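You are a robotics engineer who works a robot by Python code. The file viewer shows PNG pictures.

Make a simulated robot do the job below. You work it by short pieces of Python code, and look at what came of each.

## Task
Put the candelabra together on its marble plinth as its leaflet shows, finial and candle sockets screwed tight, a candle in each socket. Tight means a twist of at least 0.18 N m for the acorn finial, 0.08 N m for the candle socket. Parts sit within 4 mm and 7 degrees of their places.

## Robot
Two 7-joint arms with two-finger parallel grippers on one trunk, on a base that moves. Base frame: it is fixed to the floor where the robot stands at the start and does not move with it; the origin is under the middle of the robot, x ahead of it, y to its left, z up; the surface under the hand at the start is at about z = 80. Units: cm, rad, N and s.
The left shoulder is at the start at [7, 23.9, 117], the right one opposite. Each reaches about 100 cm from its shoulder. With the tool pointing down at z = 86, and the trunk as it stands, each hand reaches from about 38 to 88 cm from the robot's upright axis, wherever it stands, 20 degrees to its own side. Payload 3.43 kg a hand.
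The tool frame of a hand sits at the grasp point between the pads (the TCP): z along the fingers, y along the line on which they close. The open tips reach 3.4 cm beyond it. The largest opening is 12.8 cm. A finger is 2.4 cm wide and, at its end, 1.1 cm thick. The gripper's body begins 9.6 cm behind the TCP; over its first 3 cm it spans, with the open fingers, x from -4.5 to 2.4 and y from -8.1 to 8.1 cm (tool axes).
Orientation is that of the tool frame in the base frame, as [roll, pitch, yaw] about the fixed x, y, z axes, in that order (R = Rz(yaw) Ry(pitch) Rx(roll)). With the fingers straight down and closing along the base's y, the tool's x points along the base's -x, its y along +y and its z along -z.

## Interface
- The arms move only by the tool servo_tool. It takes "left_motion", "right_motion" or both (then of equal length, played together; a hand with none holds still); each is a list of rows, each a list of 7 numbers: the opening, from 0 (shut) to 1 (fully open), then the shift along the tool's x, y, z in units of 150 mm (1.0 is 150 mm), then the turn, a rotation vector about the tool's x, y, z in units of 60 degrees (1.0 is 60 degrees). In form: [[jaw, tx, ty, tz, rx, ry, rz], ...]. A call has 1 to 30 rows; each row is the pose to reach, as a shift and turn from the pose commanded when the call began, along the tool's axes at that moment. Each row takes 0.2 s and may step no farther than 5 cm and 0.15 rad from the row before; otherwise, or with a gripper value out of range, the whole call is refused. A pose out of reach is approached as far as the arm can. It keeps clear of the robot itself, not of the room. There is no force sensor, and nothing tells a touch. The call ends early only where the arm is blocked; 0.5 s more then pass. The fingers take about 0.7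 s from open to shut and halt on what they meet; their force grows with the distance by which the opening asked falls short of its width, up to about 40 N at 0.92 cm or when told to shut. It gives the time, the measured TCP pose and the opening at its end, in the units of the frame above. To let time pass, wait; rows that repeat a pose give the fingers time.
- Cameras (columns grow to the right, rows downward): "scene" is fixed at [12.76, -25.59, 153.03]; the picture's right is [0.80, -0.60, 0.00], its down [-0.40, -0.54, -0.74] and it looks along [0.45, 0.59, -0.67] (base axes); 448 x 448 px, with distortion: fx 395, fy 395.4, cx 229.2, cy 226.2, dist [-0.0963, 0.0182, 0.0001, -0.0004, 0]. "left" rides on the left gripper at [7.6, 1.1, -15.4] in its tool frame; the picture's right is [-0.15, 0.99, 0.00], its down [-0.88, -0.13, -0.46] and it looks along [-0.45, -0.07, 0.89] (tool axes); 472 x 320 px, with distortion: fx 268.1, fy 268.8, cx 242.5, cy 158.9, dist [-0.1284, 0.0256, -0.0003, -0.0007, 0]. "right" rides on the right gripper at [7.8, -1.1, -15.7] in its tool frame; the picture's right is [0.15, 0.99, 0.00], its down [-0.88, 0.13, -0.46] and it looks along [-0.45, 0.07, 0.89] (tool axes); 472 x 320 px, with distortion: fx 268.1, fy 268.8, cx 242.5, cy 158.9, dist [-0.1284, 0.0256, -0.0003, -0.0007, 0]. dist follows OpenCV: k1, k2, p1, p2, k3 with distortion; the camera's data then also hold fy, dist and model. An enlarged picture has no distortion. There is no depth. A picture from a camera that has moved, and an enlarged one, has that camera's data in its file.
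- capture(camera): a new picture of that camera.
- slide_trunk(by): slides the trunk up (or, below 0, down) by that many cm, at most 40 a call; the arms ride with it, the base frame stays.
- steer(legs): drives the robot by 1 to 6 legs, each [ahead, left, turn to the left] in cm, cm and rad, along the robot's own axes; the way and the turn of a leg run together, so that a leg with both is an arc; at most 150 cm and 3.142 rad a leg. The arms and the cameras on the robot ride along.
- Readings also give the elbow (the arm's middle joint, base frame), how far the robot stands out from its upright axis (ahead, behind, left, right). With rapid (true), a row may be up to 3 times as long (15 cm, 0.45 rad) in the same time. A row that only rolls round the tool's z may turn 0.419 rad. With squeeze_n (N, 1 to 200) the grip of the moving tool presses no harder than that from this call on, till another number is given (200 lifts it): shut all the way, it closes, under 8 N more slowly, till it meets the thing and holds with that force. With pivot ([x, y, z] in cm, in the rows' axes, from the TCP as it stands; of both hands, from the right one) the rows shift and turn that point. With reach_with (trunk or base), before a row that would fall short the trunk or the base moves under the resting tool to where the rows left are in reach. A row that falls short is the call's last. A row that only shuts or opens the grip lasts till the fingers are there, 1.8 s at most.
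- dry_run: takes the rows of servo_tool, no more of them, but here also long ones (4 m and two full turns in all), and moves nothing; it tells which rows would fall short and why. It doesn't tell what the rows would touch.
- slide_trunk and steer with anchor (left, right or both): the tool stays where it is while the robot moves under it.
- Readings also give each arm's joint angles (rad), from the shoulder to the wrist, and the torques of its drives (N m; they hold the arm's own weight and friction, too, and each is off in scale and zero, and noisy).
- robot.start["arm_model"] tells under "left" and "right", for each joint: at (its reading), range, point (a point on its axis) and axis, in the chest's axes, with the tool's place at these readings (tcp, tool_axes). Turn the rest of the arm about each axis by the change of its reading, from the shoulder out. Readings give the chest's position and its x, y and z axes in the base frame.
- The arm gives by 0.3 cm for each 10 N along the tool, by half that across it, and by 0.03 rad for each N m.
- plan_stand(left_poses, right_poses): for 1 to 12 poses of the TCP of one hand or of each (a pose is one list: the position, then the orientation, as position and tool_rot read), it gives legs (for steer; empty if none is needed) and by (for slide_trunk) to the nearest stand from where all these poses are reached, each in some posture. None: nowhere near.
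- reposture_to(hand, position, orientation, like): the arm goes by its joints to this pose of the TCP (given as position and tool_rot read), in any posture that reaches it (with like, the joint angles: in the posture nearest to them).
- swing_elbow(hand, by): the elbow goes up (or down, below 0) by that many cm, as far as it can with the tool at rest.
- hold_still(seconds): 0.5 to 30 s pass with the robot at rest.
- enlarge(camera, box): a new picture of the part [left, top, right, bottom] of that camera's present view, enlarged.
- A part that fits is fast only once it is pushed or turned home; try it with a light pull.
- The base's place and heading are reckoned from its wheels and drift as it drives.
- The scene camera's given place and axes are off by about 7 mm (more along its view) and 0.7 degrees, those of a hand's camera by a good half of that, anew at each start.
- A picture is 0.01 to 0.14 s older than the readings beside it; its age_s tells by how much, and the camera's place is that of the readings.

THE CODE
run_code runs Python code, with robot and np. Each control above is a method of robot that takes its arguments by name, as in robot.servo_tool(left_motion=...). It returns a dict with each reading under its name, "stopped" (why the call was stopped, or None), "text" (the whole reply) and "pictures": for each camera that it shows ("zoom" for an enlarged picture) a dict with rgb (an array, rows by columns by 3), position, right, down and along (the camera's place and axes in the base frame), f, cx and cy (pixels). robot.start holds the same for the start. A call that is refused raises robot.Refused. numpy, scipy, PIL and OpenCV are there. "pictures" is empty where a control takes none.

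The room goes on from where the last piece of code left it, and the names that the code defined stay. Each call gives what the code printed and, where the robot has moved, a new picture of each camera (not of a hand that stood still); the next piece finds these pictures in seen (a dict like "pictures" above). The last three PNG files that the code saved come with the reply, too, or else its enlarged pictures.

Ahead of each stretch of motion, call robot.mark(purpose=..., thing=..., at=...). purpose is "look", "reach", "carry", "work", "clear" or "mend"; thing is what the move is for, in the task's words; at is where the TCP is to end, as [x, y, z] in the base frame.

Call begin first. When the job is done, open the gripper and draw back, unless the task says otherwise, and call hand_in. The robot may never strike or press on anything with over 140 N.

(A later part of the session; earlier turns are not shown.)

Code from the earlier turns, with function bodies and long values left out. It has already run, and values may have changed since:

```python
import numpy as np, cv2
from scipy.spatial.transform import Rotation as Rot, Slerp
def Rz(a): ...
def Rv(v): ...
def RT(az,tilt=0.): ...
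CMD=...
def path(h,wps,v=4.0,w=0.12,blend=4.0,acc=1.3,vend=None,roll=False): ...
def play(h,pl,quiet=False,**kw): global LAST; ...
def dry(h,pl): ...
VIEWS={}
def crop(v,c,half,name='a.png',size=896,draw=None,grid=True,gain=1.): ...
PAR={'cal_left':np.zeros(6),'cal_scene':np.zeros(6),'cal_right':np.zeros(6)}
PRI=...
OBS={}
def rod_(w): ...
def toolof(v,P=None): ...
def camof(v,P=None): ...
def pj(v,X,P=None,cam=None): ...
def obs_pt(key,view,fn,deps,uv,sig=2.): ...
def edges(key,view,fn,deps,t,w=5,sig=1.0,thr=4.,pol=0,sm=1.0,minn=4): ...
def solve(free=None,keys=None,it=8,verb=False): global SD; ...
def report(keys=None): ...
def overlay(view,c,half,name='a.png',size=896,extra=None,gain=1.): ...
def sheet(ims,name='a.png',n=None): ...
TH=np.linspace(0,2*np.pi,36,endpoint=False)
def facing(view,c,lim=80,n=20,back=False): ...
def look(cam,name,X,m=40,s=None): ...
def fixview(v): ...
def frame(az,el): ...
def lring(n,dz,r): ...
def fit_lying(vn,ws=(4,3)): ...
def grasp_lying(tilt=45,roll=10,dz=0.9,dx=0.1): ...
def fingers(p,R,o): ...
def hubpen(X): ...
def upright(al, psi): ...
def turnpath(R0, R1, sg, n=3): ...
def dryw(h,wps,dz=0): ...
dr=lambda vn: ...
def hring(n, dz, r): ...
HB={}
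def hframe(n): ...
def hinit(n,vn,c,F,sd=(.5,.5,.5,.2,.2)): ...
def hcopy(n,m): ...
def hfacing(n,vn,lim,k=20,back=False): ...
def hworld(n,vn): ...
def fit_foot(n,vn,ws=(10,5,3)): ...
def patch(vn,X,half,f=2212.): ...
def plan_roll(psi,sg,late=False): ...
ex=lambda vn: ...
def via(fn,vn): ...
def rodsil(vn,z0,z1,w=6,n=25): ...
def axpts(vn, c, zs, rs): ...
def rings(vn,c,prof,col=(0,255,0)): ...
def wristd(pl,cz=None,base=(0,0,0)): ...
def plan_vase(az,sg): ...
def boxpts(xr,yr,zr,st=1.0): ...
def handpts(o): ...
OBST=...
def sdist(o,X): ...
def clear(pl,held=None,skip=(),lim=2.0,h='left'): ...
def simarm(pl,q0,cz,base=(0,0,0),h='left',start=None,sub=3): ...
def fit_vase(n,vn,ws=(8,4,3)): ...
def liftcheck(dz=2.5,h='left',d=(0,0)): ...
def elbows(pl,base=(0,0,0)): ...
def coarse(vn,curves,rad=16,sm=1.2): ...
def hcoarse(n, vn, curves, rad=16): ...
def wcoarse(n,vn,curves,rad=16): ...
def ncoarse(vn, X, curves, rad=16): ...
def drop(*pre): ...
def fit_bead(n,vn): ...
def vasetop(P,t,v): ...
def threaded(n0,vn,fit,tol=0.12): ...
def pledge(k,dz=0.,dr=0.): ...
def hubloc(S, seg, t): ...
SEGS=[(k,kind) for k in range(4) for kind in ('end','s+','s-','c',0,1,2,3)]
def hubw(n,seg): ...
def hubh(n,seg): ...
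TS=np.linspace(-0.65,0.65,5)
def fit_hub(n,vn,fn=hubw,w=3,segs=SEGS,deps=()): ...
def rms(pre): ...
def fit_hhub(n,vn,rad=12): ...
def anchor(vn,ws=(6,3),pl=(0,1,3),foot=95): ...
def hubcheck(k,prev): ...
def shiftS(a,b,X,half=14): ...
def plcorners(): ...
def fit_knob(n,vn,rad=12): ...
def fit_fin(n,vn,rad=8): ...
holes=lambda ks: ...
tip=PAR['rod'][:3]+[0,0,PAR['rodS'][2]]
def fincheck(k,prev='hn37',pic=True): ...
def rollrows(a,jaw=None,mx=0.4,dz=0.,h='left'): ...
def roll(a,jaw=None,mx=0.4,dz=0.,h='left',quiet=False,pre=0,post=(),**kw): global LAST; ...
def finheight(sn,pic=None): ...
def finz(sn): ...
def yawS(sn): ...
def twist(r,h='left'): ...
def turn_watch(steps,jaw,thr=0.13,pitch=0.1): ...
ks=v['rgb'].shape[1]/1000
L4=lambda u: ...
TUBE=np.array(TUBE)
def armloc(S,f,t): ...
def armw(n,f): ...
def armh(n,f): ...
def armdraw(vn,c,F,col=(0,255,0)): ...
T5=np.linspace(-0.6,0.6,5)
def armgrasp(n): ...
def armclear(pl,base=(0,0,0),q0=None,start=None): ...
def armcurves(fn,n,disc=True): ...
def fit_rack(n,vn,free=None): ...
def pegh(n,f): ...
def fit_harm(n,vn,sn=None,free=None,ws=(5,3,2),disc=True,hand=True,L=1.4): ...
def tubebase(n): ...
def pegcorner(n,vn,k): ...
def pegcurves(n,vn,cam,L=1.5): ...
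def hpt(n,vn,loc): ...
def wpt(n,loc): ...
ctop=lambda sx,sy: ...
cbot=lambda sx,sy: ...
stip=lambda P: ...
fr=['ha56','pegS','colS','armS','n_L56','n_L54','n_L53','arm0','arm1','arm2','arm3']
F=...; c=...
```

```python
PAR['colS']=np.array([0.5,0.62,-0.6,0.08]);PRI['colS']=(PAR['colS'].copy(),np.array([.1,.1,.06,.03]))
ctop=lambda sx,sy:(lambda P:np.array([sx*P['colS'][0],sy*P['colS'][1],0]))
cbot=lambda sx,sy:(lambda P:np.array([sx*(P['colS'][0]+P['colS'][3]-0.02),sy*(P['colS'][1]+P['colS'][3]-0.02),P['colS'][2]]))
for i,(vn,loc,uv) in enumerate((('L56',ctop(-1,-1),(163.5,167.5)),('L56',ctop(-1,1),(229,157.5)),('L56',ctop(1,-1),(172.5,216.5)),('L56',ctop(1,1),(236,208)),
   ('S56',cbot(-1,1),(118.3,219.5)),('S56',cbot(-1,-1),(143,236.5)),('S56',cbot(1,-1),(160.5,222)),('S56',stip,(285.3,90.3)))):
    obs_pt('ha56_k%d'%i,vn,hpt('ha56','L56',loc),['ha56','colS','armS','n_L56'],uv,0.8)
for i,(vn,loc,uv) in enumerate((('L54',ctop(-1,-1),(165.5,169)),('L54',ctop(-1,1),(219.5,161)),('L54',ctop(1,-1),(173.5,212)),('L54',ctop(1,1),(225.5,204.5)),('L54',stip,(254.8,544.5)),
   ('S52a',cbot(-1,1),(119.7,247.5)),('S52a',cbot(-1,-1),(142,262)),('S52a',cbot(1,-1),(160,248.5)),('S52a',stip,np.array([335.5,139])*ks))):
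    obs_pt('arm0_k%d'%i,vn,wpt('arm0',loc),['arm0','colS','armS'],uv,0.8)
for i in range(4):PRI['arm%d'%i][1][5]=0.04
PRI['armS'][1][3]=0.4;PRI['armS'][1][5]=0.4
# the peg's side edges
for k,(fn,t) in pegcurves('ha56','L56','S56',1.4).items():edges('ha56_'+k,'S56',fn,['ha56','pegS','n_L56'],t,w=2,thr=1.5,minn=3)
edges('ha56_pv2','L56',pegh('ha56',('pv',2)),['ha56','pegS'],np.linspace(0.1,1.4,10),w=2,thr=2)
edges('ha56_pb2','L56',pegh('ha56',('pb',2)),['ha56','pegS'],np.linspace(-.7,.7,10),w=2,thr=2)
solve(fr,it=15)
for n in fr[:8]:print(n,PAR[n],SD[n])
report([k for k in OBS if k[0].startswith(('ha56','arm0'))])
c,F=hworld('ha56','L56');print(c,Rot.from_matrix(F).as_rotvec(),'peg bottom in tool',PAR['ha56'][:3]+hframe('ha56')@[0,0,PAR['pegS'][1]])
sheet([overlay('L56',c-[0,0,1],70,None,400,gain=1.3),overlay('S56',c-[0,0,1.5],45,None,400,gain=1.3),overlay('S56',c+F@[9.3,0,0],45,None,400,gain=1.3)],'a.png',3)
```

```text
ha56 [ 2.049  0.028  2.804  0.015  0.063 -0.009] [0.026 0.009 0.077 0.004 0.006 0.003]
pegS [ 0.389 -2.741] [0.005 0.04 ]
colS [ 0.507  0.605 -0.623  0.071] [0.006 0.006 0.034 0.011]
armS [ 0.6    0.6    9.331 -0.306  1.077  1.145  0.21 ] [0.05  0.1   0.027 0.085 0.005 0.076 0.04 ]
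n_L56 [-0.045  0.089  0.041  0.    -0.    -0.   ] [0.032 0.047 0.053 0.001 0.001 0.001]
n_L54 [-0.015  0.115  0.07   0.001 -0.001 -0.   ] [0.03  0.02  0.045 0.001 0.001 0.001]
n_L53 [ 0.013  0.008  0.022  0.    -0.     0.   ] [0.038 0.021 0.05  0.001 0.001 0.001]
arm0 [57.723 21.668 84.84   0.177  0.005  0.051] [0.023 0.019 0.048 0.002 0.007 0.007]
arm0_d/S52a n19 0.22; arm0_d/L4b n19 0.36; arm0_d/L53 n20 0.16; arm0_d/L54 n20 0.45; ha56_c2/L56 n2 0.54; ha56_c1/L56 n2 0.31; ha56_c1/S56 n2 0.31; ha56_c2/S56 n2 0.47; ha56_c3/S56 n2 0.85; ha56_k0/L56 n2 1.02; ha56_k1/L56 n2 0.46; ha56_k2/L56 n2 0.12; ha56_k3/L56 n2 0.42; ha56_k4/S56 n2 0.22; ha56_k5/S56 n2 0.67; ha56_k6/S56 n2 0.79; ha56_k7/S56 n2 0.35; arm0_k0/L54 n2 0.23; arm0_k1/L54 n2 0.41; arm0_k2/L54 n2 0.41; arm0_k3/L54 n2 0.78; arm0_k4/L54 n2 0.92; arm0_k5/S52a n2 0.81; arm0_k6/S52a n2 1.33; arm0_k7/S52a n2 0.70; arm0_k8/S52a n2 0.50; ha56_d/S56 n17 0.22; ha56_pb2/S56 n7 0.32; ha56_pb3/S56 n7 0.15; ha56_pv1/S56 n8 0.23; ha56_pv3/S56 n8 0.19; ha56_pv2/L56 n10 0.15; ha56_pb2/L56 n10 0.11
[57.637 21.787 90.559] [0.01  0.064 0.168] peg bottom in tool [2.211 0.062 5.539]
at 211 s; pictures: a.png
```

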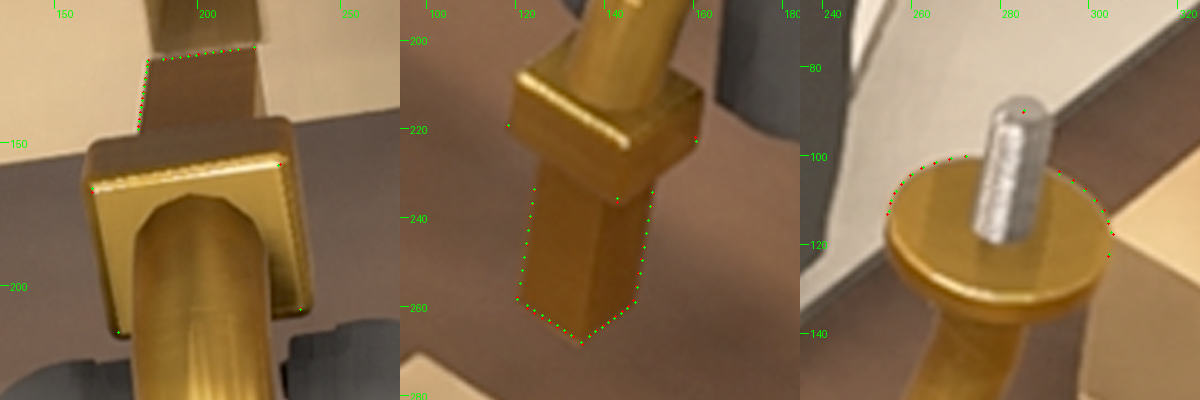

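```python
def holepos(k):return PAR['hubOn'][:3]+Rz(PAR['hubOn'][3]+k*np.pi/2)@[PAR['hubS'][2],0,0]
def pegpose(n,k,hgt):
    Ft=hframe(n);R=Rz(PAR['hubOn'][3]+k*np.pi/2)@Ft.T;pb=PAR[n][:3]+Ft@[0,0,PAR['pegS'][1]]
    return holepos(k)+[0,0,hgt]-R@pb,R
def armpts(n):
    X=np.vstack([np.vstack([np.linspace(a,b,4) for a,b in zip(TUBE,TUBE[1:])])+d_ for d_ in ([0,0,-0.4],[0,.4,0],[0,-.4,0])]+[armloc(PAR['armS'],('disc',),TH),boxpts((-.4,.4),(-.4,.4),(-2.74,0),0.4)])
    return X@hframe(n).T+PAR[n][:3]
OBST['arms']=('b',65.6,8.4,6.2,8.2,0.17,80,87)
hov,RP=pegpose('ha56',0,0.5);print(hov)
pl=path('left',[((56.5,28,99),CMD['left'][1],None),(hov+[4,-8,4],RP,None),(hov+[0.5,-0.3,2],RP,None,2),(hov,RP,None,1.0)],acc=0.9)
cl=clear(pl,armpts('ha56'));ac,o=armclear(pl);d=dry('left',pl)
if 'every row' in d['text'] and ac>4 and min(v[0] for v in cl.values())>0.2:
    r=play('left',pl)
    X=holepos(0);look('left','L57',[X,tip+[0,0,3.5],tip-[0,0,20]],50);look('scene','S57',[X,X+[9.3,2,4],tip+[0,0,3.5],X-[0,0,4]],14)
    hcopy('ha57','ha56');c,F=hworld('ha57','L57')
    hp=np.vstack([hubw('hubOn',s)(PAR,TS,None) for s in SEGS]);pp=np.vstack([pegh('ha57',('pb',k))(PAR,np.linspace(-1,1,5),VIEWS['L57']) for k in range(4)])
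    sheet([crop('L57',pj('L57',X)[0]-[0,60],200,None,600,[(pj('L57',hp),(0,255,255)),(pj('L57',pp),(0,255,0))],gain=1.2),crop('S57',pj('S57',X+[0,0,1])[0],70,None,600,[(pj('S57',hp),(0,255,255)),(pj('S57',pp),(0,255,0))],gain=1.3)])
```

```text
[ 44.76   60.566 104.797]
clearance {'knobOn': (0.4, 19), 'finOn': (0.8, 19), 'rod': (1.72, 19), 'hubOn': (0.49, 19)}
arm clearance (10.4, 'leaf', 0) elbow zmin 128.0 end [ 10.1  66.5 128. ] q end [ 2.21  1.57 -2.2   1.84  1.56 -1.52  0.52] err 0.02
20 rows: every row is in reach
left t 216.6 pos [ 44.71  60.25 104.69] err [-0.05  -0.316 -0.107] rot err [-0.005  0.002 -0.004] open 0.81 stopped None
   q [2.044, 1.581, -2.014, 1.871, 1.559, -1.543, 0.527] tau [10.41, -8.86, 11.64, -1.91, -0.34, -0.26, 0.05] elbow [10.18, 66.95, 127.52] chest [0.26, 0.13, 127.57]
L57 tcp [ 44.649  60.363 104.7  ] e [-0.111 -0.203 -0.097] [-0.005  0.003 -0.002] open 0.81
at 217 s; pictures: scene, left, a.png
```

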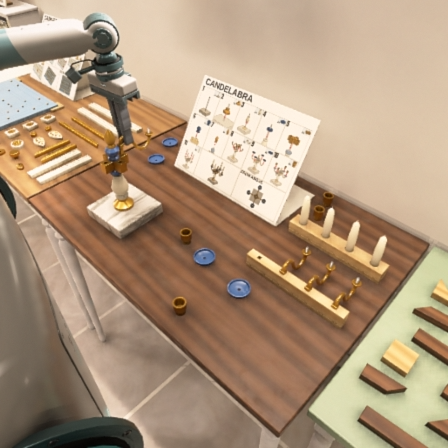

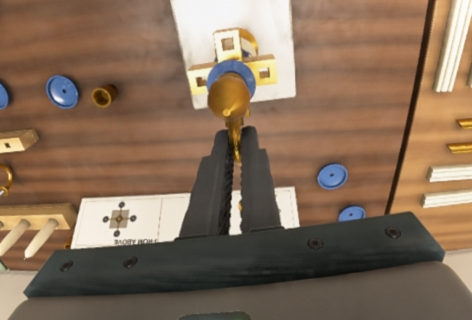

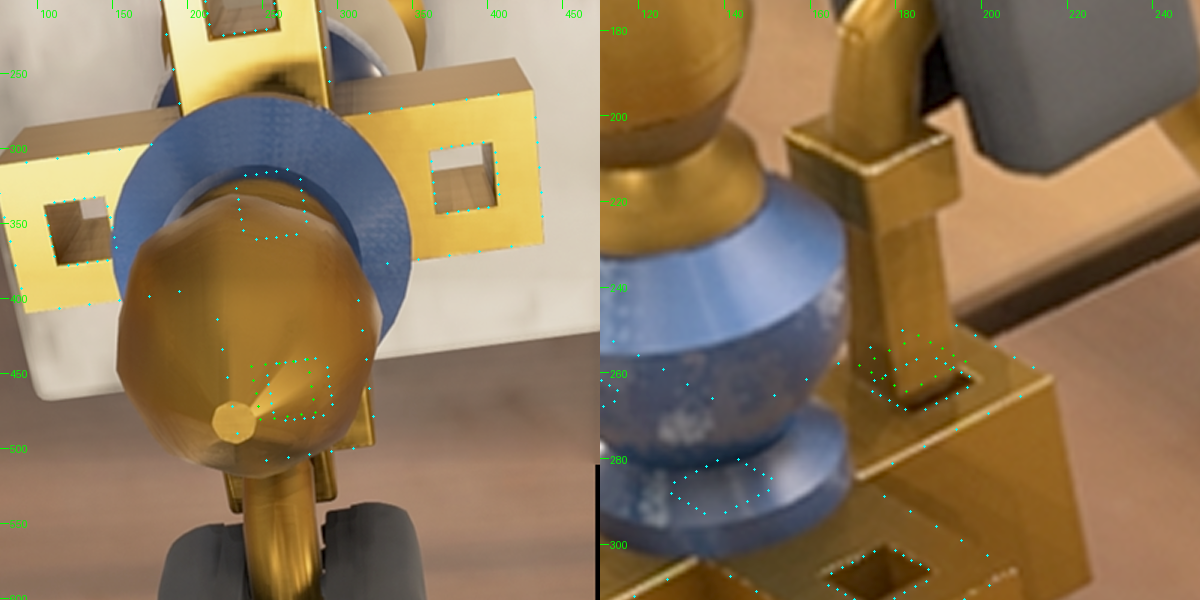

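```python
def hubanchor(vn,segs,rad=10):
    d=ncoarse(vn,PAR['hubOn'][:3],[(hubw('hubOn',s),TS) for s in segs],rad)
    for w_ in (3,2):
        fit_hub('hubOn',vn,w=w_,segs=segs);solve(['n_'+vn])
    return d
def tight(n,m,sd=(.03,.01,.03,.004,.008,.004)):
    hcopy(n,m);PRI[n]=(PAR[n].copy(),np.array(sd))
def pegoff(n,vn,k):
    c,F=hworld(n,vn);H=Rz(PAR['hubOn'][3]+k*np.pi/2);off=c+F@[0,0,PAR['pegS'][1]]-holepos(k)
    print('peg off',off,'rot',Rot.from_matrix(F@H.T).as_rotvec(),'n',PAR['n_'+vn]);return off,F@H.T
def sidesegs(k):
    return [((k+j)%4,s) for j in (1,3) for s in (0,1,2,3,'end')]+[((k+2)%4,s) for s in (0,1,2,3,'end')]
print(hubanchor('L57',sidesegs(0)))
tight('ha57','ha56')
for w_ in (3,2):
    fit_hub('hubOn','S57',w=2,segs=[(3,0),(3,1),(3,2),(3,3),(0,3),(0,'s-')]);fit_hub('hubOn','S54',w=2,segs=holes((0,2,3)))
    for k,(fn,t) in pegcurves('ha57','L57','S57',1.7).items():
        if k in ('pv3','pb3'):edges('ha57_'+k,'S57',fn,['ha57','pegS','n_L57'],t,w=w_,thr=1.5,minn=3)
    solve(['ha57','n_L57','hubOn'])
for i,(vn,loc,uv) in enumerate((('S57',cbot(-1,-1),(176.7,228.0)),('S57',cbot(1,-1),(195,218.5)))):
    obs_pt('ha57_k%d'%i,vn,hpt('ha57','L57',loc),['ha57','colS','n_L57'],uv,1.0)
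solve(['ha57','n_L57','hubOn']);print(PAR['hubOn'],PAR['ha57'],PAR['ha56']);report([k for k in OBS if k[1]=='S57']);print(rms('hubOn'))
off,dR=pegoff('ha57','L57',0)
cc=np.array([hpt('ha57','L57',ctop(1,s))(PAR,None) for s in (-1,1)])
sheet([overlay('L57',holepos(0)+[-1.5,0,0],220,None,600,[(pj('L57',cc),(0,0,255))],gain=1.2),overlay('S57',holepos(0)+[0,0,1],50,None,600,gain=1.3)])
```

```text
[-2.  0.]
[40.414 59.521 98.641  0.229] [ 2.055  0.026  2.837  0.015  0.066 -0.009] [ 2.049  0.028  2.804  0.015  0.063 -0.009]
hubOn_30/S57 n5 1.61; hubOn_31/S57 n5 0.27; hubOn_32/S57 n5 0.32; hubOn_33/S57 n5 1.01; hubOn_03/S57 n5 0.24; hubOn_0s-/S57 n5 0.91; ha57_pb3/S57 n7 0.40; ha57_pv3/S57 n6 0.55; ha57_k0/S57 n2 1.58; ha57_k1/S57 n2 0.43
(318, np.float64(0.84))
peg off [-0.136 -0.21   0.336] rot [-0.006  0.005 -0.002] n [ 0.004  0.021 -0.037 -0.     0.    -0.   ]
at 217 s; pictures: a.png
```

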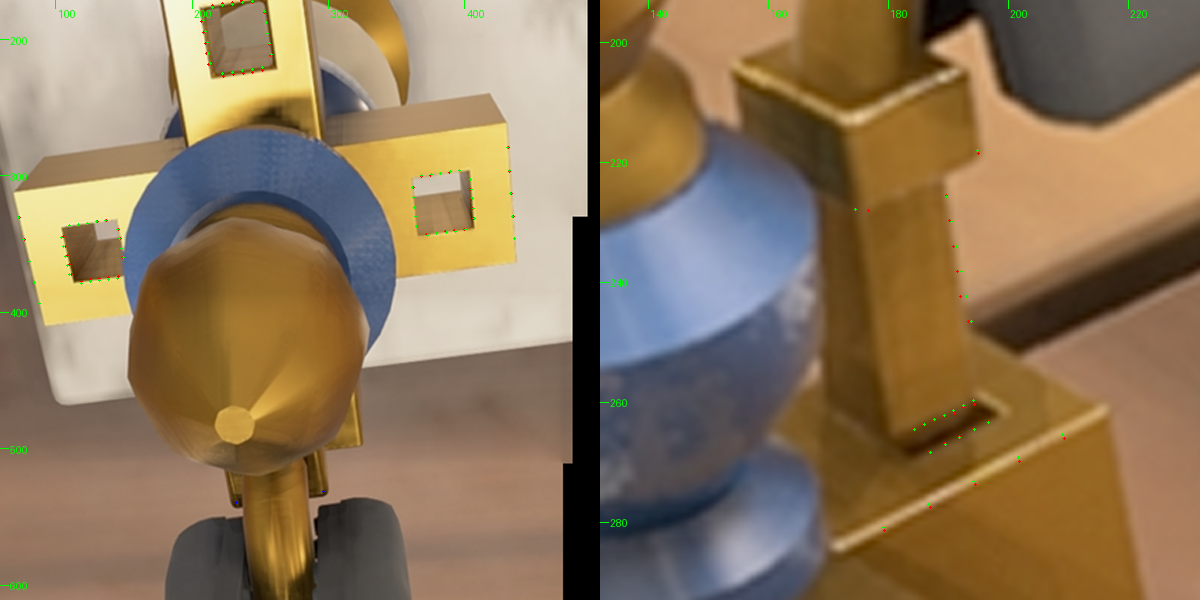

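```python
def pegmeasure(i,prev,k,ssegs,pk,pic=True):
    vn,sn,n='L%d'%i,'S%d'%i,'ha%d'%i
    X=holepos(k);look('left',vn,[X,tip+[0,0,3.5],tip-[0,0,8]],50);look('scene',sn,[X+[0,0,2.5],X-[0,0,2]],14)
    hubanchor(vn,sidesegs(k));tight(n,prev,(.02,.01,.02,.003,.005,.003))
    for w_ in (3,2):
        for kk,(fn,t) in pegcurves(n,vn,sn,1.7).items():
            if kk in pk:edges(n+'_'+kk,sn,fn,[n,'pegS','n_'+vn],t,w=w_,thr=1.5,minn=3)
        solve([n,'n_'+vn])
    off,dR=pegoff(n,vn,k);print(PAR[n]-PAR[prev])
    if pic:
        cc=np.array([hpt(n,vn,ctop(1,s))(PAR,None) for s in (-1,1)])
        hp=np.vstack([hubw('hubOn',(k,j))(PAR,np.linspace(-1,1,5),None) for j in range(4)])
        sheet([overlay(vn,X,120,None,500,[(pj(vn,cc),(0,0,255))],gain=1.2),overlay(sn,X+[0,0,0.7],45,None,500,[(pj(sn,hp),(0,255,255))],gain=1.3)])
    return off,dR
def nudge(d,rot=None,v=0.3,quiet=False):
    c0,R0=CMD['left'][:2]
    return play('left',path('left',[(c0+d,R0 if rot is None else Rv(rot)@R0,None,v)],acc=0.3),quiet=quiet)
r=nudge(np.r_[-off[:2],-0.12])
off,dR=pegmeasure(58,'ha57',0,None,('pv3','pb3'))
```

```text
left t 217.3 pos [ 44.82  60.66 104.76] err [-0.076 -0.116  0.083] rot err [-0.005  0.002 -0.002] open 0.81 stopped None
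   q [2.042, 1.58, -2.014, 1.861, 1.56, -1.539, 0.52] tau [9.93, -8.92, 11.58, -2.23, -0.39, -0.2, -0.01] elbow [9.8, 66.85, 127.35] chest [0.27, 0.13, 127.57]
L58 tcp [ 44.782  60.596 104.704] e [-0.113 -0.18   0.028] [-0.005  0.003 -0.001] open 0.81
peg off [-0.031 -0.004  0.276] rot [-0.006  0.007 -0.001] n [-0.013  0.    -0.094 -0.    -0.     0.   ]
[ 0.01   0.     0.006  0.     0.001 -0.   ]
at 217 s; pictures: scene, a.png
```

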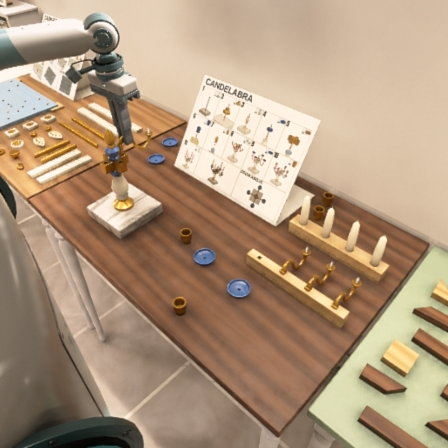

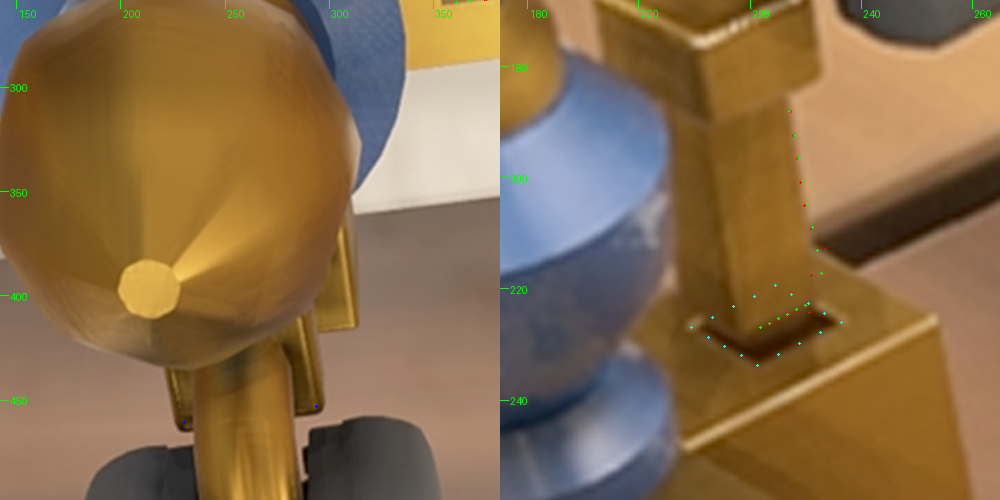

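```python
X=holepos(0)
pe=np.vstack([pegh('ha58',('pv',k))(PAR,np.linspace(0,2,6),VIEWS['L58']) for k in (1,2,3)])
hc=np.array([X+Rz(PAR['hubOn'][3])@[sx*0.422,sy*0.422,0] for sx in (-1,1) for sy in (-1,1)])
print(pj('S58',pe[::6]),pj('S58',hc))
sheet([crop('S58',pj('S58',X+[0,0,0.7])[0],28,None,600,[(pj('S58',pe),(0,255,0)),(pj('S58',hc),(0,255,255))],gain=1.3),crop('S54',pj('S54',X+[0,0,0.7])[0],28,None,600,[(pj('S54',hc),(0,255,255))],gain=1.3)])
```

```text
[[208.958 221.961]
 [219.829 228.037]
 [233.669 221.092]] [[221.43  233.704]
 [209.608 227.035]
 [236.38  226.017]
 [224.555 219.41 ]]
at 217 s; pictures: a.png
```

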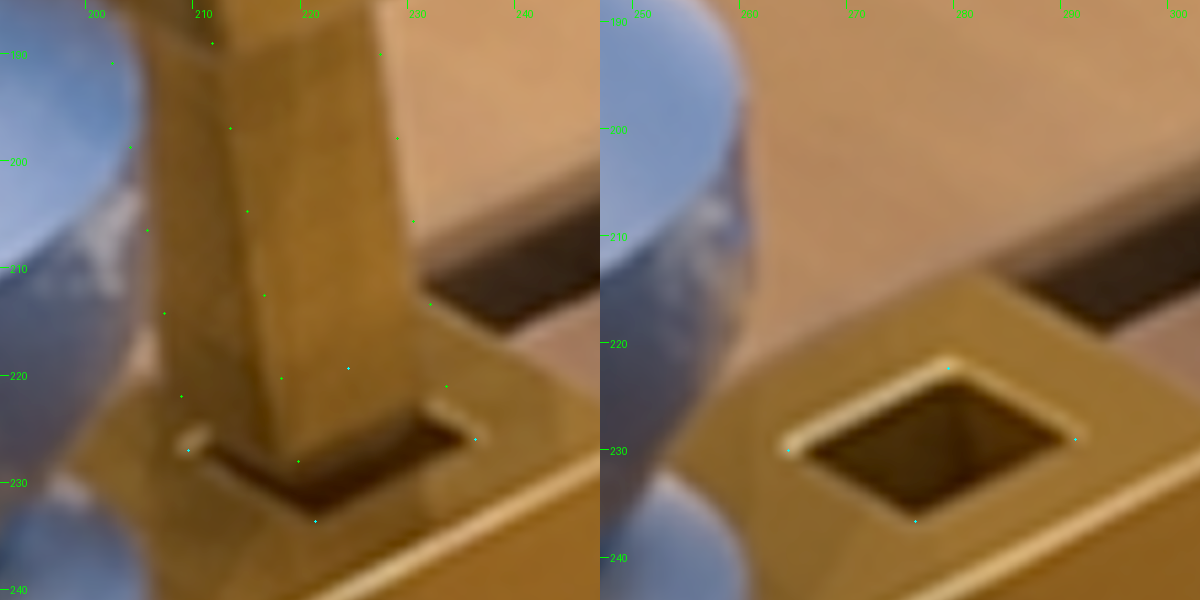

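```python
PRI['ha58']=(PAR['ha57'].copy(),np.array([.04,.01,.04,.004,.03,.004]))
for k,uv in ((1,(207.8,222.5)),(2,(218.3,228.6)),(3,(231.8,221.8))):
    obs_pt('ha58_c%d'%k,'S58',pegcorner('ha58','L58',k),['ha58','pegS','n_L58'],uv,0.4)
edges('ha58_pv2','S58',via(pegh('ha58',('pv',2)),'L58'),['ha58','pegS','n_L58'],np.linspace(0.1,1.8,10),w=2.5,thr=1.5)
for s,uv in ((-1,(230.3,460.7)),(1,(294,452.7))):
    obs_pt('ha58_k%d'%s,'L58',hpt('ha58','L58',ctop(1,s)),['ha58','colS'],pj('L58',hpt('ha58','L58',ctop(1,s))(PAR,None))[0],1.)
solve(['ha58','n_L58']);off,dR=pegoff('ha58','L58',0);print(PAR['ha58']);report([k for k in OBS if k[0].startswith('ha58')])
c0=CMD['left'][0].copy();dxy=np.r_[-off[:2],0]
r=play('left',path('left',[(c0+dxy+[0,0,-0.05],None,None,0.2),(c0+dxy+[0,0,-off[2]-0.35],None,None,0.2)],acc=0.3,blend=0.02))
X=holepos(0);look('left','L59',[X,tip+[0,0,3.5],tip-[0,0,8]],50);look('scene','S59',[X+[0,0,2.5],X-[0,0,2],X+[9.3,2,3]],14)
hubanchor('L59',sidesegs(0));tight('ha59','ha58');pegoff('ha59','L59',0)
pe=np.vstack([pegh('ha59',('pv',k))(PAR,np.linspace(0,2,6),VIEWS['L59']) for k in (1,2,3)]);c,F=hworld('ha59','L59')
sheet([crop('S59',pj('S59',X+[0,0,0.7])[0],32,None,500,[(pj('S59',pe),(0,255,0)),(pj('S59',hc),(0,255,255))],gain=1.3),crop('S59',pj('S59',X+[5,1,0.7])[0],150,None,500,armdraw('S59',c,F),gain=1.3)])
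```

```text
peg off [-0.104 -0.023  0.276] rot [-0.013  0.038 -0.001] n [-0.012 -0.    -0.088 -0.    -0.     0.   ]
[ 2.053  0.024  2.852  0.015  0.099 -0.009]
ha58_pb3/S58 n6 0.24; ha58_pv3/S58 n8 0.69; ha58_c1/S58 n2 0.23; ha58_c2/S58 n2 0.19; ha58_c3/S58 n2 0.61; ha58_pv2/S58 n10 0.35; ha58_k-1/L58 n2 0.11; ha58_k1/L58 n2 0.06
left t 218.7 pos [ 44.96  60.76 103.97] err [-0.04  -0.039 -0.08 ] rot err [-0.004  0.004 -0.002] open 0.81 stopped None
   q [2.025, 1.574, -2.021, 1.854, 1.557, -1.52, 0.517] tau [10.18, -8.99, 11.63, -2.21, -0.69, 0.39, 0.09] elbow [10.09, 66.97, 127.89] chest [0.22, 0.11, 127.57]
L59 tcp [ 44.877  60.744 103.899] e [-0.123 -0.054 -0.152] [-0.006  0.005 -0.002] open 0.81
peg off [ 0.017  0.043 -0.432] rot [-0.014  0.041 -0.002] n [ 0.031 -0.076  0.003 -0.001 -0.     0.   ]
at 219 s; pictures: scene, left, a.png
```

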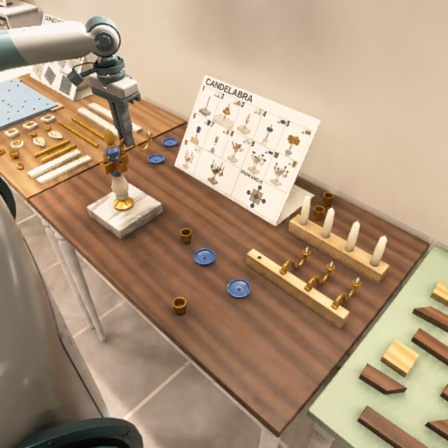

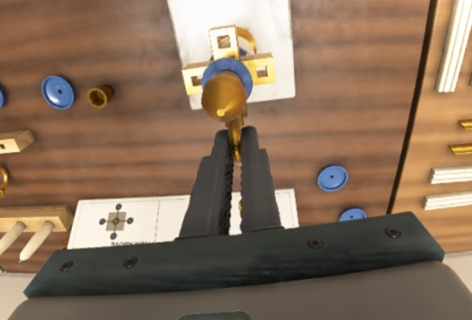

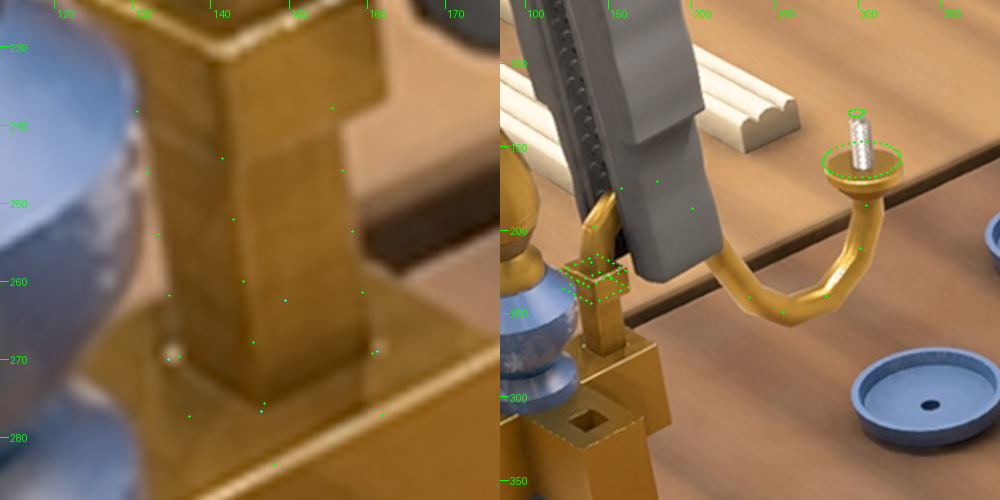

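```python
def fit_disc(n,vn,sn,ws=(10,4,2),free=None):
    c,F=hworld(n,vn);d=F.T@(camof(sn)[0]-c-F@[9.3,0,0]);t=np.arctan2(d[1],d[0])+np.pi+np.radians(np.r_[np.linspace(-100,-30,9),np.linspace(30,100,9)])
    fn=via(armh(n,('disc',)),vn)
    # scan the pitch about the grip for the best match
    v=VIEWS[sn];g=np.array([0,0,1.6]);P0=PAR[n].copy();F0_=hframe(n);best=(-1,None)
    im=cv2.GaussianBlur(v['rgb'].astype(np.float32),(0,0),1.0);gy,gx=np.gradient(im,axis=(0,1))
    for dp in np.arange(-0.12,0.16,0.004):
        PAR[n]=P0.copy();PAR[n][4]+=dp;dRm=hframe(n)@F0_.T;PAR[n][:3]=g+dRm@(P0[:3]-g)
        tt=np.r_[t,t[:9]+np.pi,t[9:]+np.pi]
        u=pj(v,fn(PAR,tt,v));tg=pj(v,fn(PAR,tt+1e-3,v))-u;tg/=np.linalg.norm(tg,axis=1)[:,None]
        i=np.clip(np.round(u[:,1]).astype(int),0,im.shape[0]-1);j=np.clip(np.round(u[:,0]).astype(int),0,im.shape[1]-1)
        s=np.sqrt(np.linalg.norm(gx[i,j]*tg[:,1:]-gy[i,j]*tg[:,:1],axis=1));s=s[:18].sum()+0.5*s[18:].sum()
        if s>best[0]:best=(s,PAR[n].copy(),dp)
    PAR[n]=best[1];PRI[n]=(PAR[n].copy(),np.array([.05,.01,.05,.004,.02,.004]))
    for w_ in (3,2):
        edges(n+'_d',sn,fn,[n,'armS','n_'+vn],t,w=w_,thr=2);solve(free or [n])
    print('pitch step',round(best[2],3),PAR[n],rms(n+'_d'))
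fit_disc('ha59','L59','S59')
for w_ in (3,2):
    edges('ha59_pv2','S59',via(pegh('ha59',('pv',2)),'L59'),['ha59','pegS','n_L59'],np.linspace(0.6,1.9,10),w=w_,thr=1.5)
    edges('ha59_pv3','S59',via(pegh('ha59',('pv',3)),'L59'),['ha59','pegS','n_L59'],np.linspace(0.9,1.9,10),w=w_,thr=1.5)
    solve(['ha59'])
off,dR=pegoff('ha59','L59',0);print(PAR['ha59']);c,F=hworld('ha59','L59')
sheet([overlay('S59',X+[0,0,0.7],32,None,500,gain=1.3),crop('S59',pj('S59',X+[5,1,0.7])[0],150,None,500,armdraw('S59',c,F),gain=1.3)])
```

```text
pitch step 0.02 [ 2.015  0.022  2.824  0.015  0.123 -0.012] (18, np.float64(0.22))
peg off [ 0.001  0.038 -0.399] rot [-0.02   0.065 -0.004] n [ 0.031 -0.076  0.003 -0.001 -0.     0.   ]
[ 2.     0.022  2.825  0.015  0.124 -0.011]
at 219 s; pictures: a.png
```

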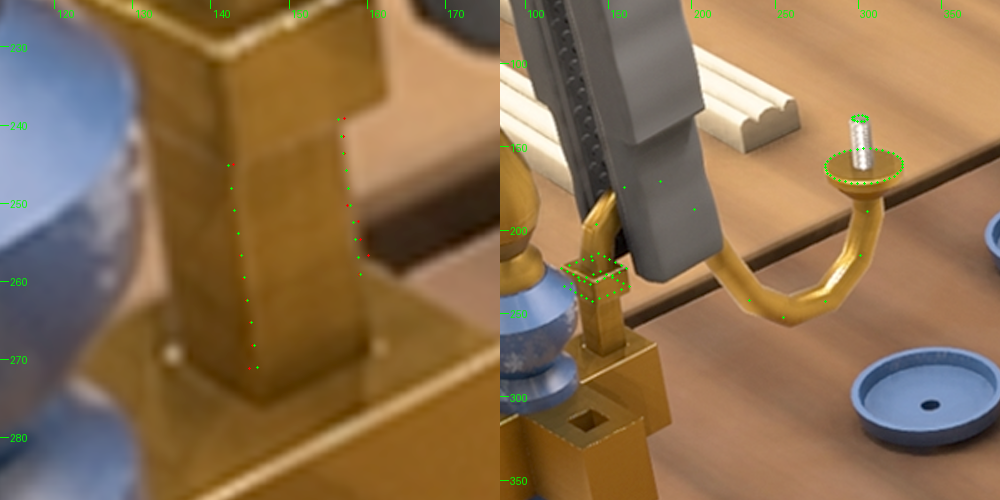

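```python
def goal(vn,p,R):
    # command that takes the measured pose of view vn to (p,R)
    tp,tR=toolof(VIEWS[vn]);c0,R0=VIEWS[vn]['cmd'];return c0+(p-tp),R@tR.T@R0
p1,R1=goal('L59',*pegpose('ha59',0,-0.8));p2,R2=goal('L59',*pegpose('ha59',0,-2.1))
print(p1-CMD['left'][0],Rot.from_matrix(R1@CMD['left'][1].T).as_rotvec())
r=play('left',path('left',[(p1,R1,None,0.25),(p2,R2,None,0.35)],acc=0.3,blend=0.05,w=0.025))
def seated(i,k):
    sn='S%d'%i;X=holepos(k);H=Rz(PAR['hubOn'][3]+k*np.pi/2);c=X+[0,0,0.62]
    look('scene',sn,[X+[0,0,3],X-[0,0,4],X+H@[9.3,0,2]],14)
    sheet([crop(sn,pj(sn,X+[0,0,0.4])[0],35,None,450,armdraw(sn,c,H),gain=1.3),crop(sn,pj(sn,X+H@[5,0,0])[0],150,None,450,armdraw(sn,c,H),gain=1.3)])
seated(60,0)
```

```text
[-0.376 -0.146 -0.275] [ 0.02  -0.065  0.004]
left t 220.5 pos [ 44.63  60.5  102.62] err [ 0.006 -0.153  0.145] rot err [-0.001  0.006 -0.001] open 0.81 stopped None
   q [2.002, 1.618, -2.025, 1.913, 1.489, -1.445, 0.55] tau [9.16, -9.4, 11.6, -2.29, -0.81, 0.74, 0.07] elbow [8.13, 67.1, 126.72] chest [0.15, 0.07, 127.51]
at 220 s; pictures: scene, left, a.png
```

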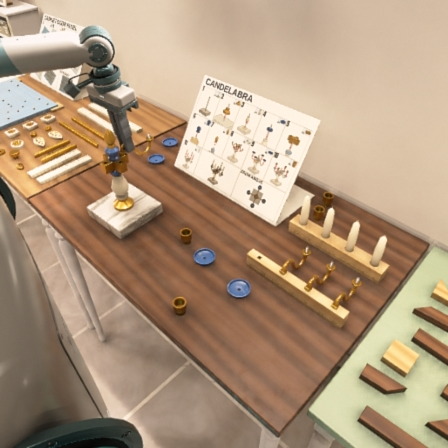

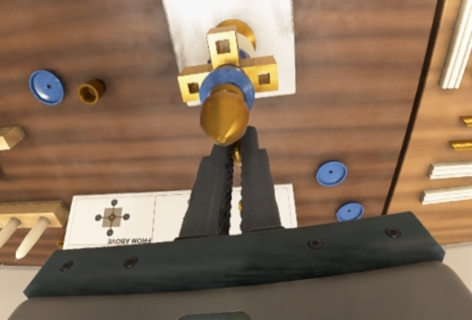

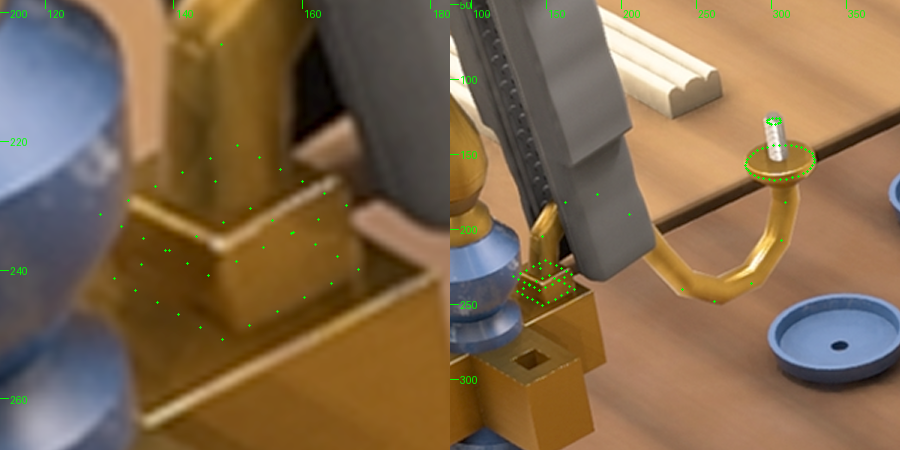

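```python
robot.mark(purpose='work',thing='candelabra arm',at=list(CMD['left'][0]))
r=nudge(np.array([-0.04,0,-0.4]),v=0.2)
X=holepos(0);look('scene','S61',[X+[0,0,3],X-[0,0,4]],14)
r=nudge(np.array([0,0,0.75]),v=0.3)
look('scene','S62',[X+[0,0,3],X-[0,0,4]],14)
sheet([crop(sn,pj(sn,X+[0,0,0.4])[0],35,None,400,gain=1.3) for sn in ('S60','S61','S62')])
```

```text
left t 221.3 pos [ 44.63  60.48 102.62] err [ 0.046 -0.173  0.545] rot err [0.001 0.005 0.001] open 0.81 stopped None
   q [1.998, 1.616, -2.023, 1.913, 1.485, -1.443, 0.55] tau [5.84, -8.25, 8.56, -1.38, -0.06, 0.56, 0.13] elbow [8.42, 66.95, 126.95] chest [0.04, 0.03, 127.64]
left t 222.4 pos [ 44.67  60.57 102.7 ] err [ 0.086 -0.083 -0.125] rot err [-0.003  0.005  0.001] open 0.81 stopped None
   q [1.998, 1.62, -2.014, 1.915, 1.491, -1.449, 0.548] tau [10.75, -8.51, 13.06, -2.46, -1.03, 0.51, 0.04] elbow [8.41, 66.9, 126.89] chest [0.23, 0.08, 127.6]
at 222 s; pictures: scene, a.png
```

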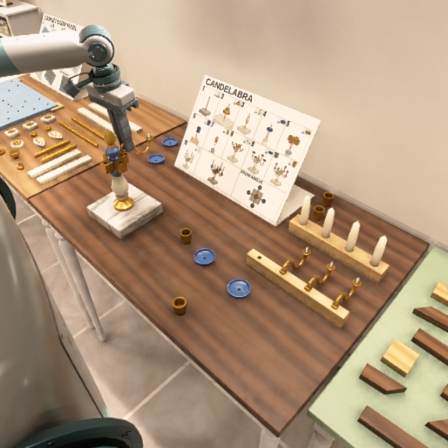

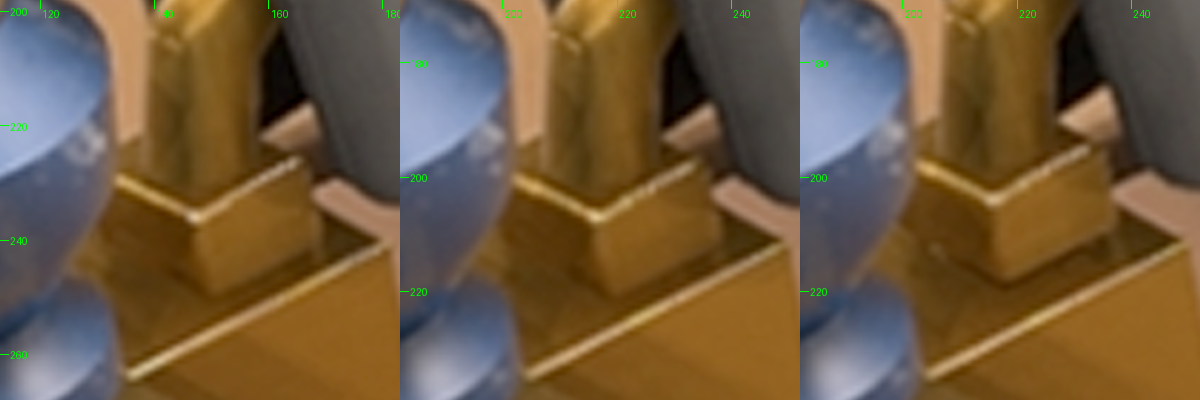

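```python
def armloc(S,f,t):
    a,hc,L,zd,rd,zt,rt=S;cx,cy,cz,cb=PAR['colS']
    if f[0]=='disc':return np.stack([L+rd*np.cos(t),rd*np.sin(t),0*t+zd],1)
    if f[0]=='tip':return np.stack([L+rt*np.cos(t),rt*np.sin(t),0*t+zt],1)
    q=np.stack([1+0*t,t,0*t],1)@Rz(f[1]*np.pi/2).T
    if f[0]=='ct':return q*[cx,cy,0]
    if f[0]=='cb':return q*[cx+cb-0.01,cy+cb-0.01,0]+[0,0,cz+0.02]
TUBE=(TUBE+[0,0,0.07]+[0,0,84.55-84.84]+[-0.06,0,0])@Rv([0,0.051,0])
print(TUBE[:,[0,2]].round(2).tolist())
drop('arm1','arm2','arm3')
for i in (1,2,3):
    n='arm%d'%i;PAR[n]=PAR['arm0']+np.r_[i*np.array([1.225,-6.865,0]),0,0,0];PAR[n][3]=0.168;PAR[n][4]=0;PRI[n]=(PAR[n].copy(),np.array([.1,.1,.03,.02,.01,.01]))
    for w_ in (3,2):
        edges(n+'_d','S52a',armw(n,('disc',)),[n,'armS'],facing('S52a',PAR[n][:3],95,20,True),w=w_,thr=2)
        edges(n+'_d','L4b',armw(n,('disc',)),[n,'armS'],facing('L4b',PAR[n][:3],90,20,True),w=w_,thr=2)
        for f in (('cb',2),('cb',3)):edges(n+'_%s%d'%f,'S52a',armw(n,f),[n,'armS'],T5,w=w_,thr=3,minn=3)
        solve([n])
    print(PAR[n],rms(n))
def armframe(n):return Rz(PAR[n][3])@rod_([PAR[n][4],PAR[n][5],0])
def armgrasp(n):
    F=Rz(PAR[n][3])@rod_([0,PAR[n][5],0]);R=F@RT(0,-3.5);return PAR[n][:3]+F@[3.3,0,0.4]-R@[0,0,1.4],R
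def placed(k):
    a=PAR['hubOn'][3]+k*np.pi/2;c=PAR['hubOn'][:3]+Rz(a)@[4.2,0,0];OBST['armOn%d'%k]=('b',c[0],c[1],2.2,0.6,a,96,101.65)
    c=PAR['hubOn'][:3]+Rz(a)@[9.5,0,0];OBST['armOnb%d'%k]=('b',c[0],c[1],3.6,1.1,a,94.8,100.4)
c0,R0=CMD['left'][:2]
robot.mark(purpose='clear',thing='candelabra arm',at=list(c0+[1,0,5]))
r=play('left',[(c0-[0,0,0.15],R0,0),(c0-[0,0,0.28],R0,0),(c0-[0,0,0.28],R0,0.9),(c0-[0,0,0.28],R0,2.4)],quiet=True)
placed(0)
g,RA=armgrasp('arm1');pre=g-5.5*RA[:,2]
pl=path('left',[(c0+[0.8,0.2,4.5],R0,2.6,2),((52,48,109),None,3),((58,26,101),RA,3.4),(pre+[0,0.3,1.5],RA,3.4,3),(pre,RA,3.4,2)],acc=1.1,w=0.14)
cl=clear(pl);ac,o=armclear(pl);d=dry('left',pl+[(g,RA,3)])
if 'every row' in d['text'] and ac>4 and min(v[0] for k_,v in cl.items() if not k_.startswith('arms'))>0.2:
    robot.mark(purpose='reach',thing='candelabra arm',at=list(g))
    r=play('left',pl)
    c=PAR['arm1'][:3];look('left','L63',[c,c+[9.3,1.6,0]],45)
    sheet([crop('L63',pj('L63',c)[0],60,None,450,armdraw('L63',c,armframe('arm1'))),crop('L63',pj('L63',c+[9.2,1.5,-0.7])[0],70,None,450,armdraw('L63',c,armframe('arm1')))],'b.png')
    seated(63,0)
```

```text
[[-0.08, -0.03], [0.15, 0.95], [1.15, 1.71], [2.32, 1.53], [3.35, 0.42], [4.97, -2.83], [6.12, -3.73], [7.66, -3.75], [9.0, -2.72], [9.33, -1.47]]
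[58.921 14.802 84.806  0.176 -0.001  0.046] (49, np.float64(0.24))
[60.146  7.92  84.805  0.175 -0.     0.046] (48, np.float64(0.25))
[61.397  1.041 84.8    0.176  0.002  0.049] (50, np.float64(0.33))
clearance {'hubOn': (0.67, 0), 'knobOn': (1.65, 0), 'finOn': (1.44, 0), 'armOn0': (0.45, 0), 'armOnb0': (-0.04, 0), 'arms': (1.41, 19)}
arm clearance (10.0, 'leaf', 19) elbow zmin 127.1 end [ 46.1  40.8 127.7] q end [ 1.6   0.48 -1.97  1.51  1.73 -1.23  1.15] err 0.02
21 rows: every row is in reach
at 223 s; pictures: scene, left
```

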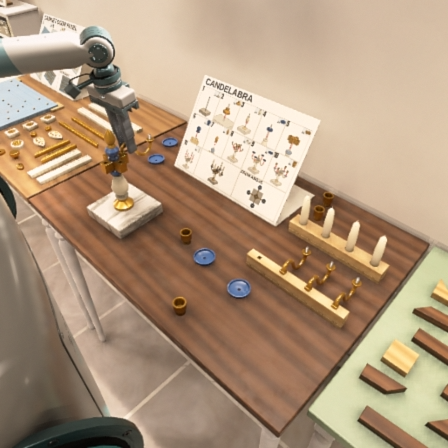

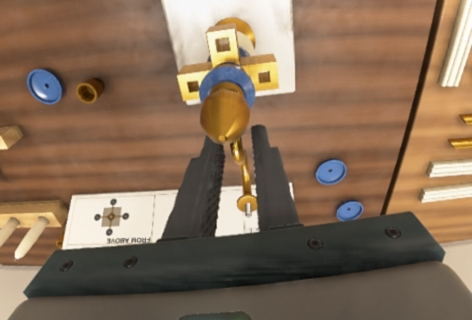

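```python
def placed(k):
    a=PAR['hubOn'][3]+k*np.pi/2;c=PAR['hubOn'][:3]+Rz(a)@[4.2,0,0];OBST['armOn%d'%k]=('b',c[0],c[1],2.2,0.6,a,96,101.4)
    c=PAR['hubOn'][:3]+Rz(a)@[9.2,0,0];OBST['armOnb%d'%k]=('b',c[0],c[1],3.2,0.45,a,94.8,99)
    c=PAR['hubOn'][:3]+Rz(a)@[11.95,0,0];OBST['stud%d'%k]=('c',c[0],c[1],1.1,98,100.3)
placed(0)
def go(pl,held=None,lim=0.2,ignore=(),extra=(),aclim=3.5,**kw):
    cl=clear(pl,held);ac,o=armclear(pl);d=dry('left',pl+list(extra))
    bad=[k_ for k_,v in cl.items() if v[0]<lim and k_ not in ignore]
    if 'every row' in d['text'] and ac>aclim and not bad:
        play('left',pl,**kw);return True
    print('NOT MOVED',bad);return False
robot.mark(purpose='reach',thing='candelabra arm',at=list(g))
if go(pl,extra=[(g,RA,3)]):
    c=PAR['arm1'][:3];look('left','L63',[c,c+[9.3,1.6,0]],45)
    sheet([crop('L63',pj('L63',c)[0],60,None,450,armdraw('L63',c,armframe('arm1'))),crop('L63',pj('L63',c+[9.2,1.5,-0.7])[0],70,None,450,armdraw('L63',c,armframe('arm1')))],'b.png')
    seated(63,0)
```

```text
clearance {'hubOn': (0.67, 0), 'knobOn': (1.65, 0), 'finOn': (1.44, 0), 'armOn0': (0.45, 0), 'armOnb0': (0.86, 0), 'arms': (1.41, 19)}
arm clearance (10.0, 'leaf', 19) elbow zmin 127.1 end [ 46.1  40.8 127.7] q end [ 1.6   0.48 -1.97  1.51  1.73 -1.23  1.15] err 0.02
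21 rows: every row is in reach
left t 228.5 pos [62.77 15.29 92.02] err [-0.139 -0.22   0.105] rot err [-0.    -0.002  0.003] open 3.45 stopped None
   q [1.609, 0.492, -1.957, 1.555, 1.714, -1.237, 1.19] tau [27.32, 2.23, 10.41, -2.37, -0.18, -0.32, 0.06] elbow [45.88, 41.65, 127.72] chest [0.57, -0.1, 127.31]
L63 tcp [62.752 15.359 92.04 ] e [-0.157 -0.151  0.125] [-0.001 -0.002  0.004] open 3.45
at 229 s; pictures: scene, left, b.png, a.png
```

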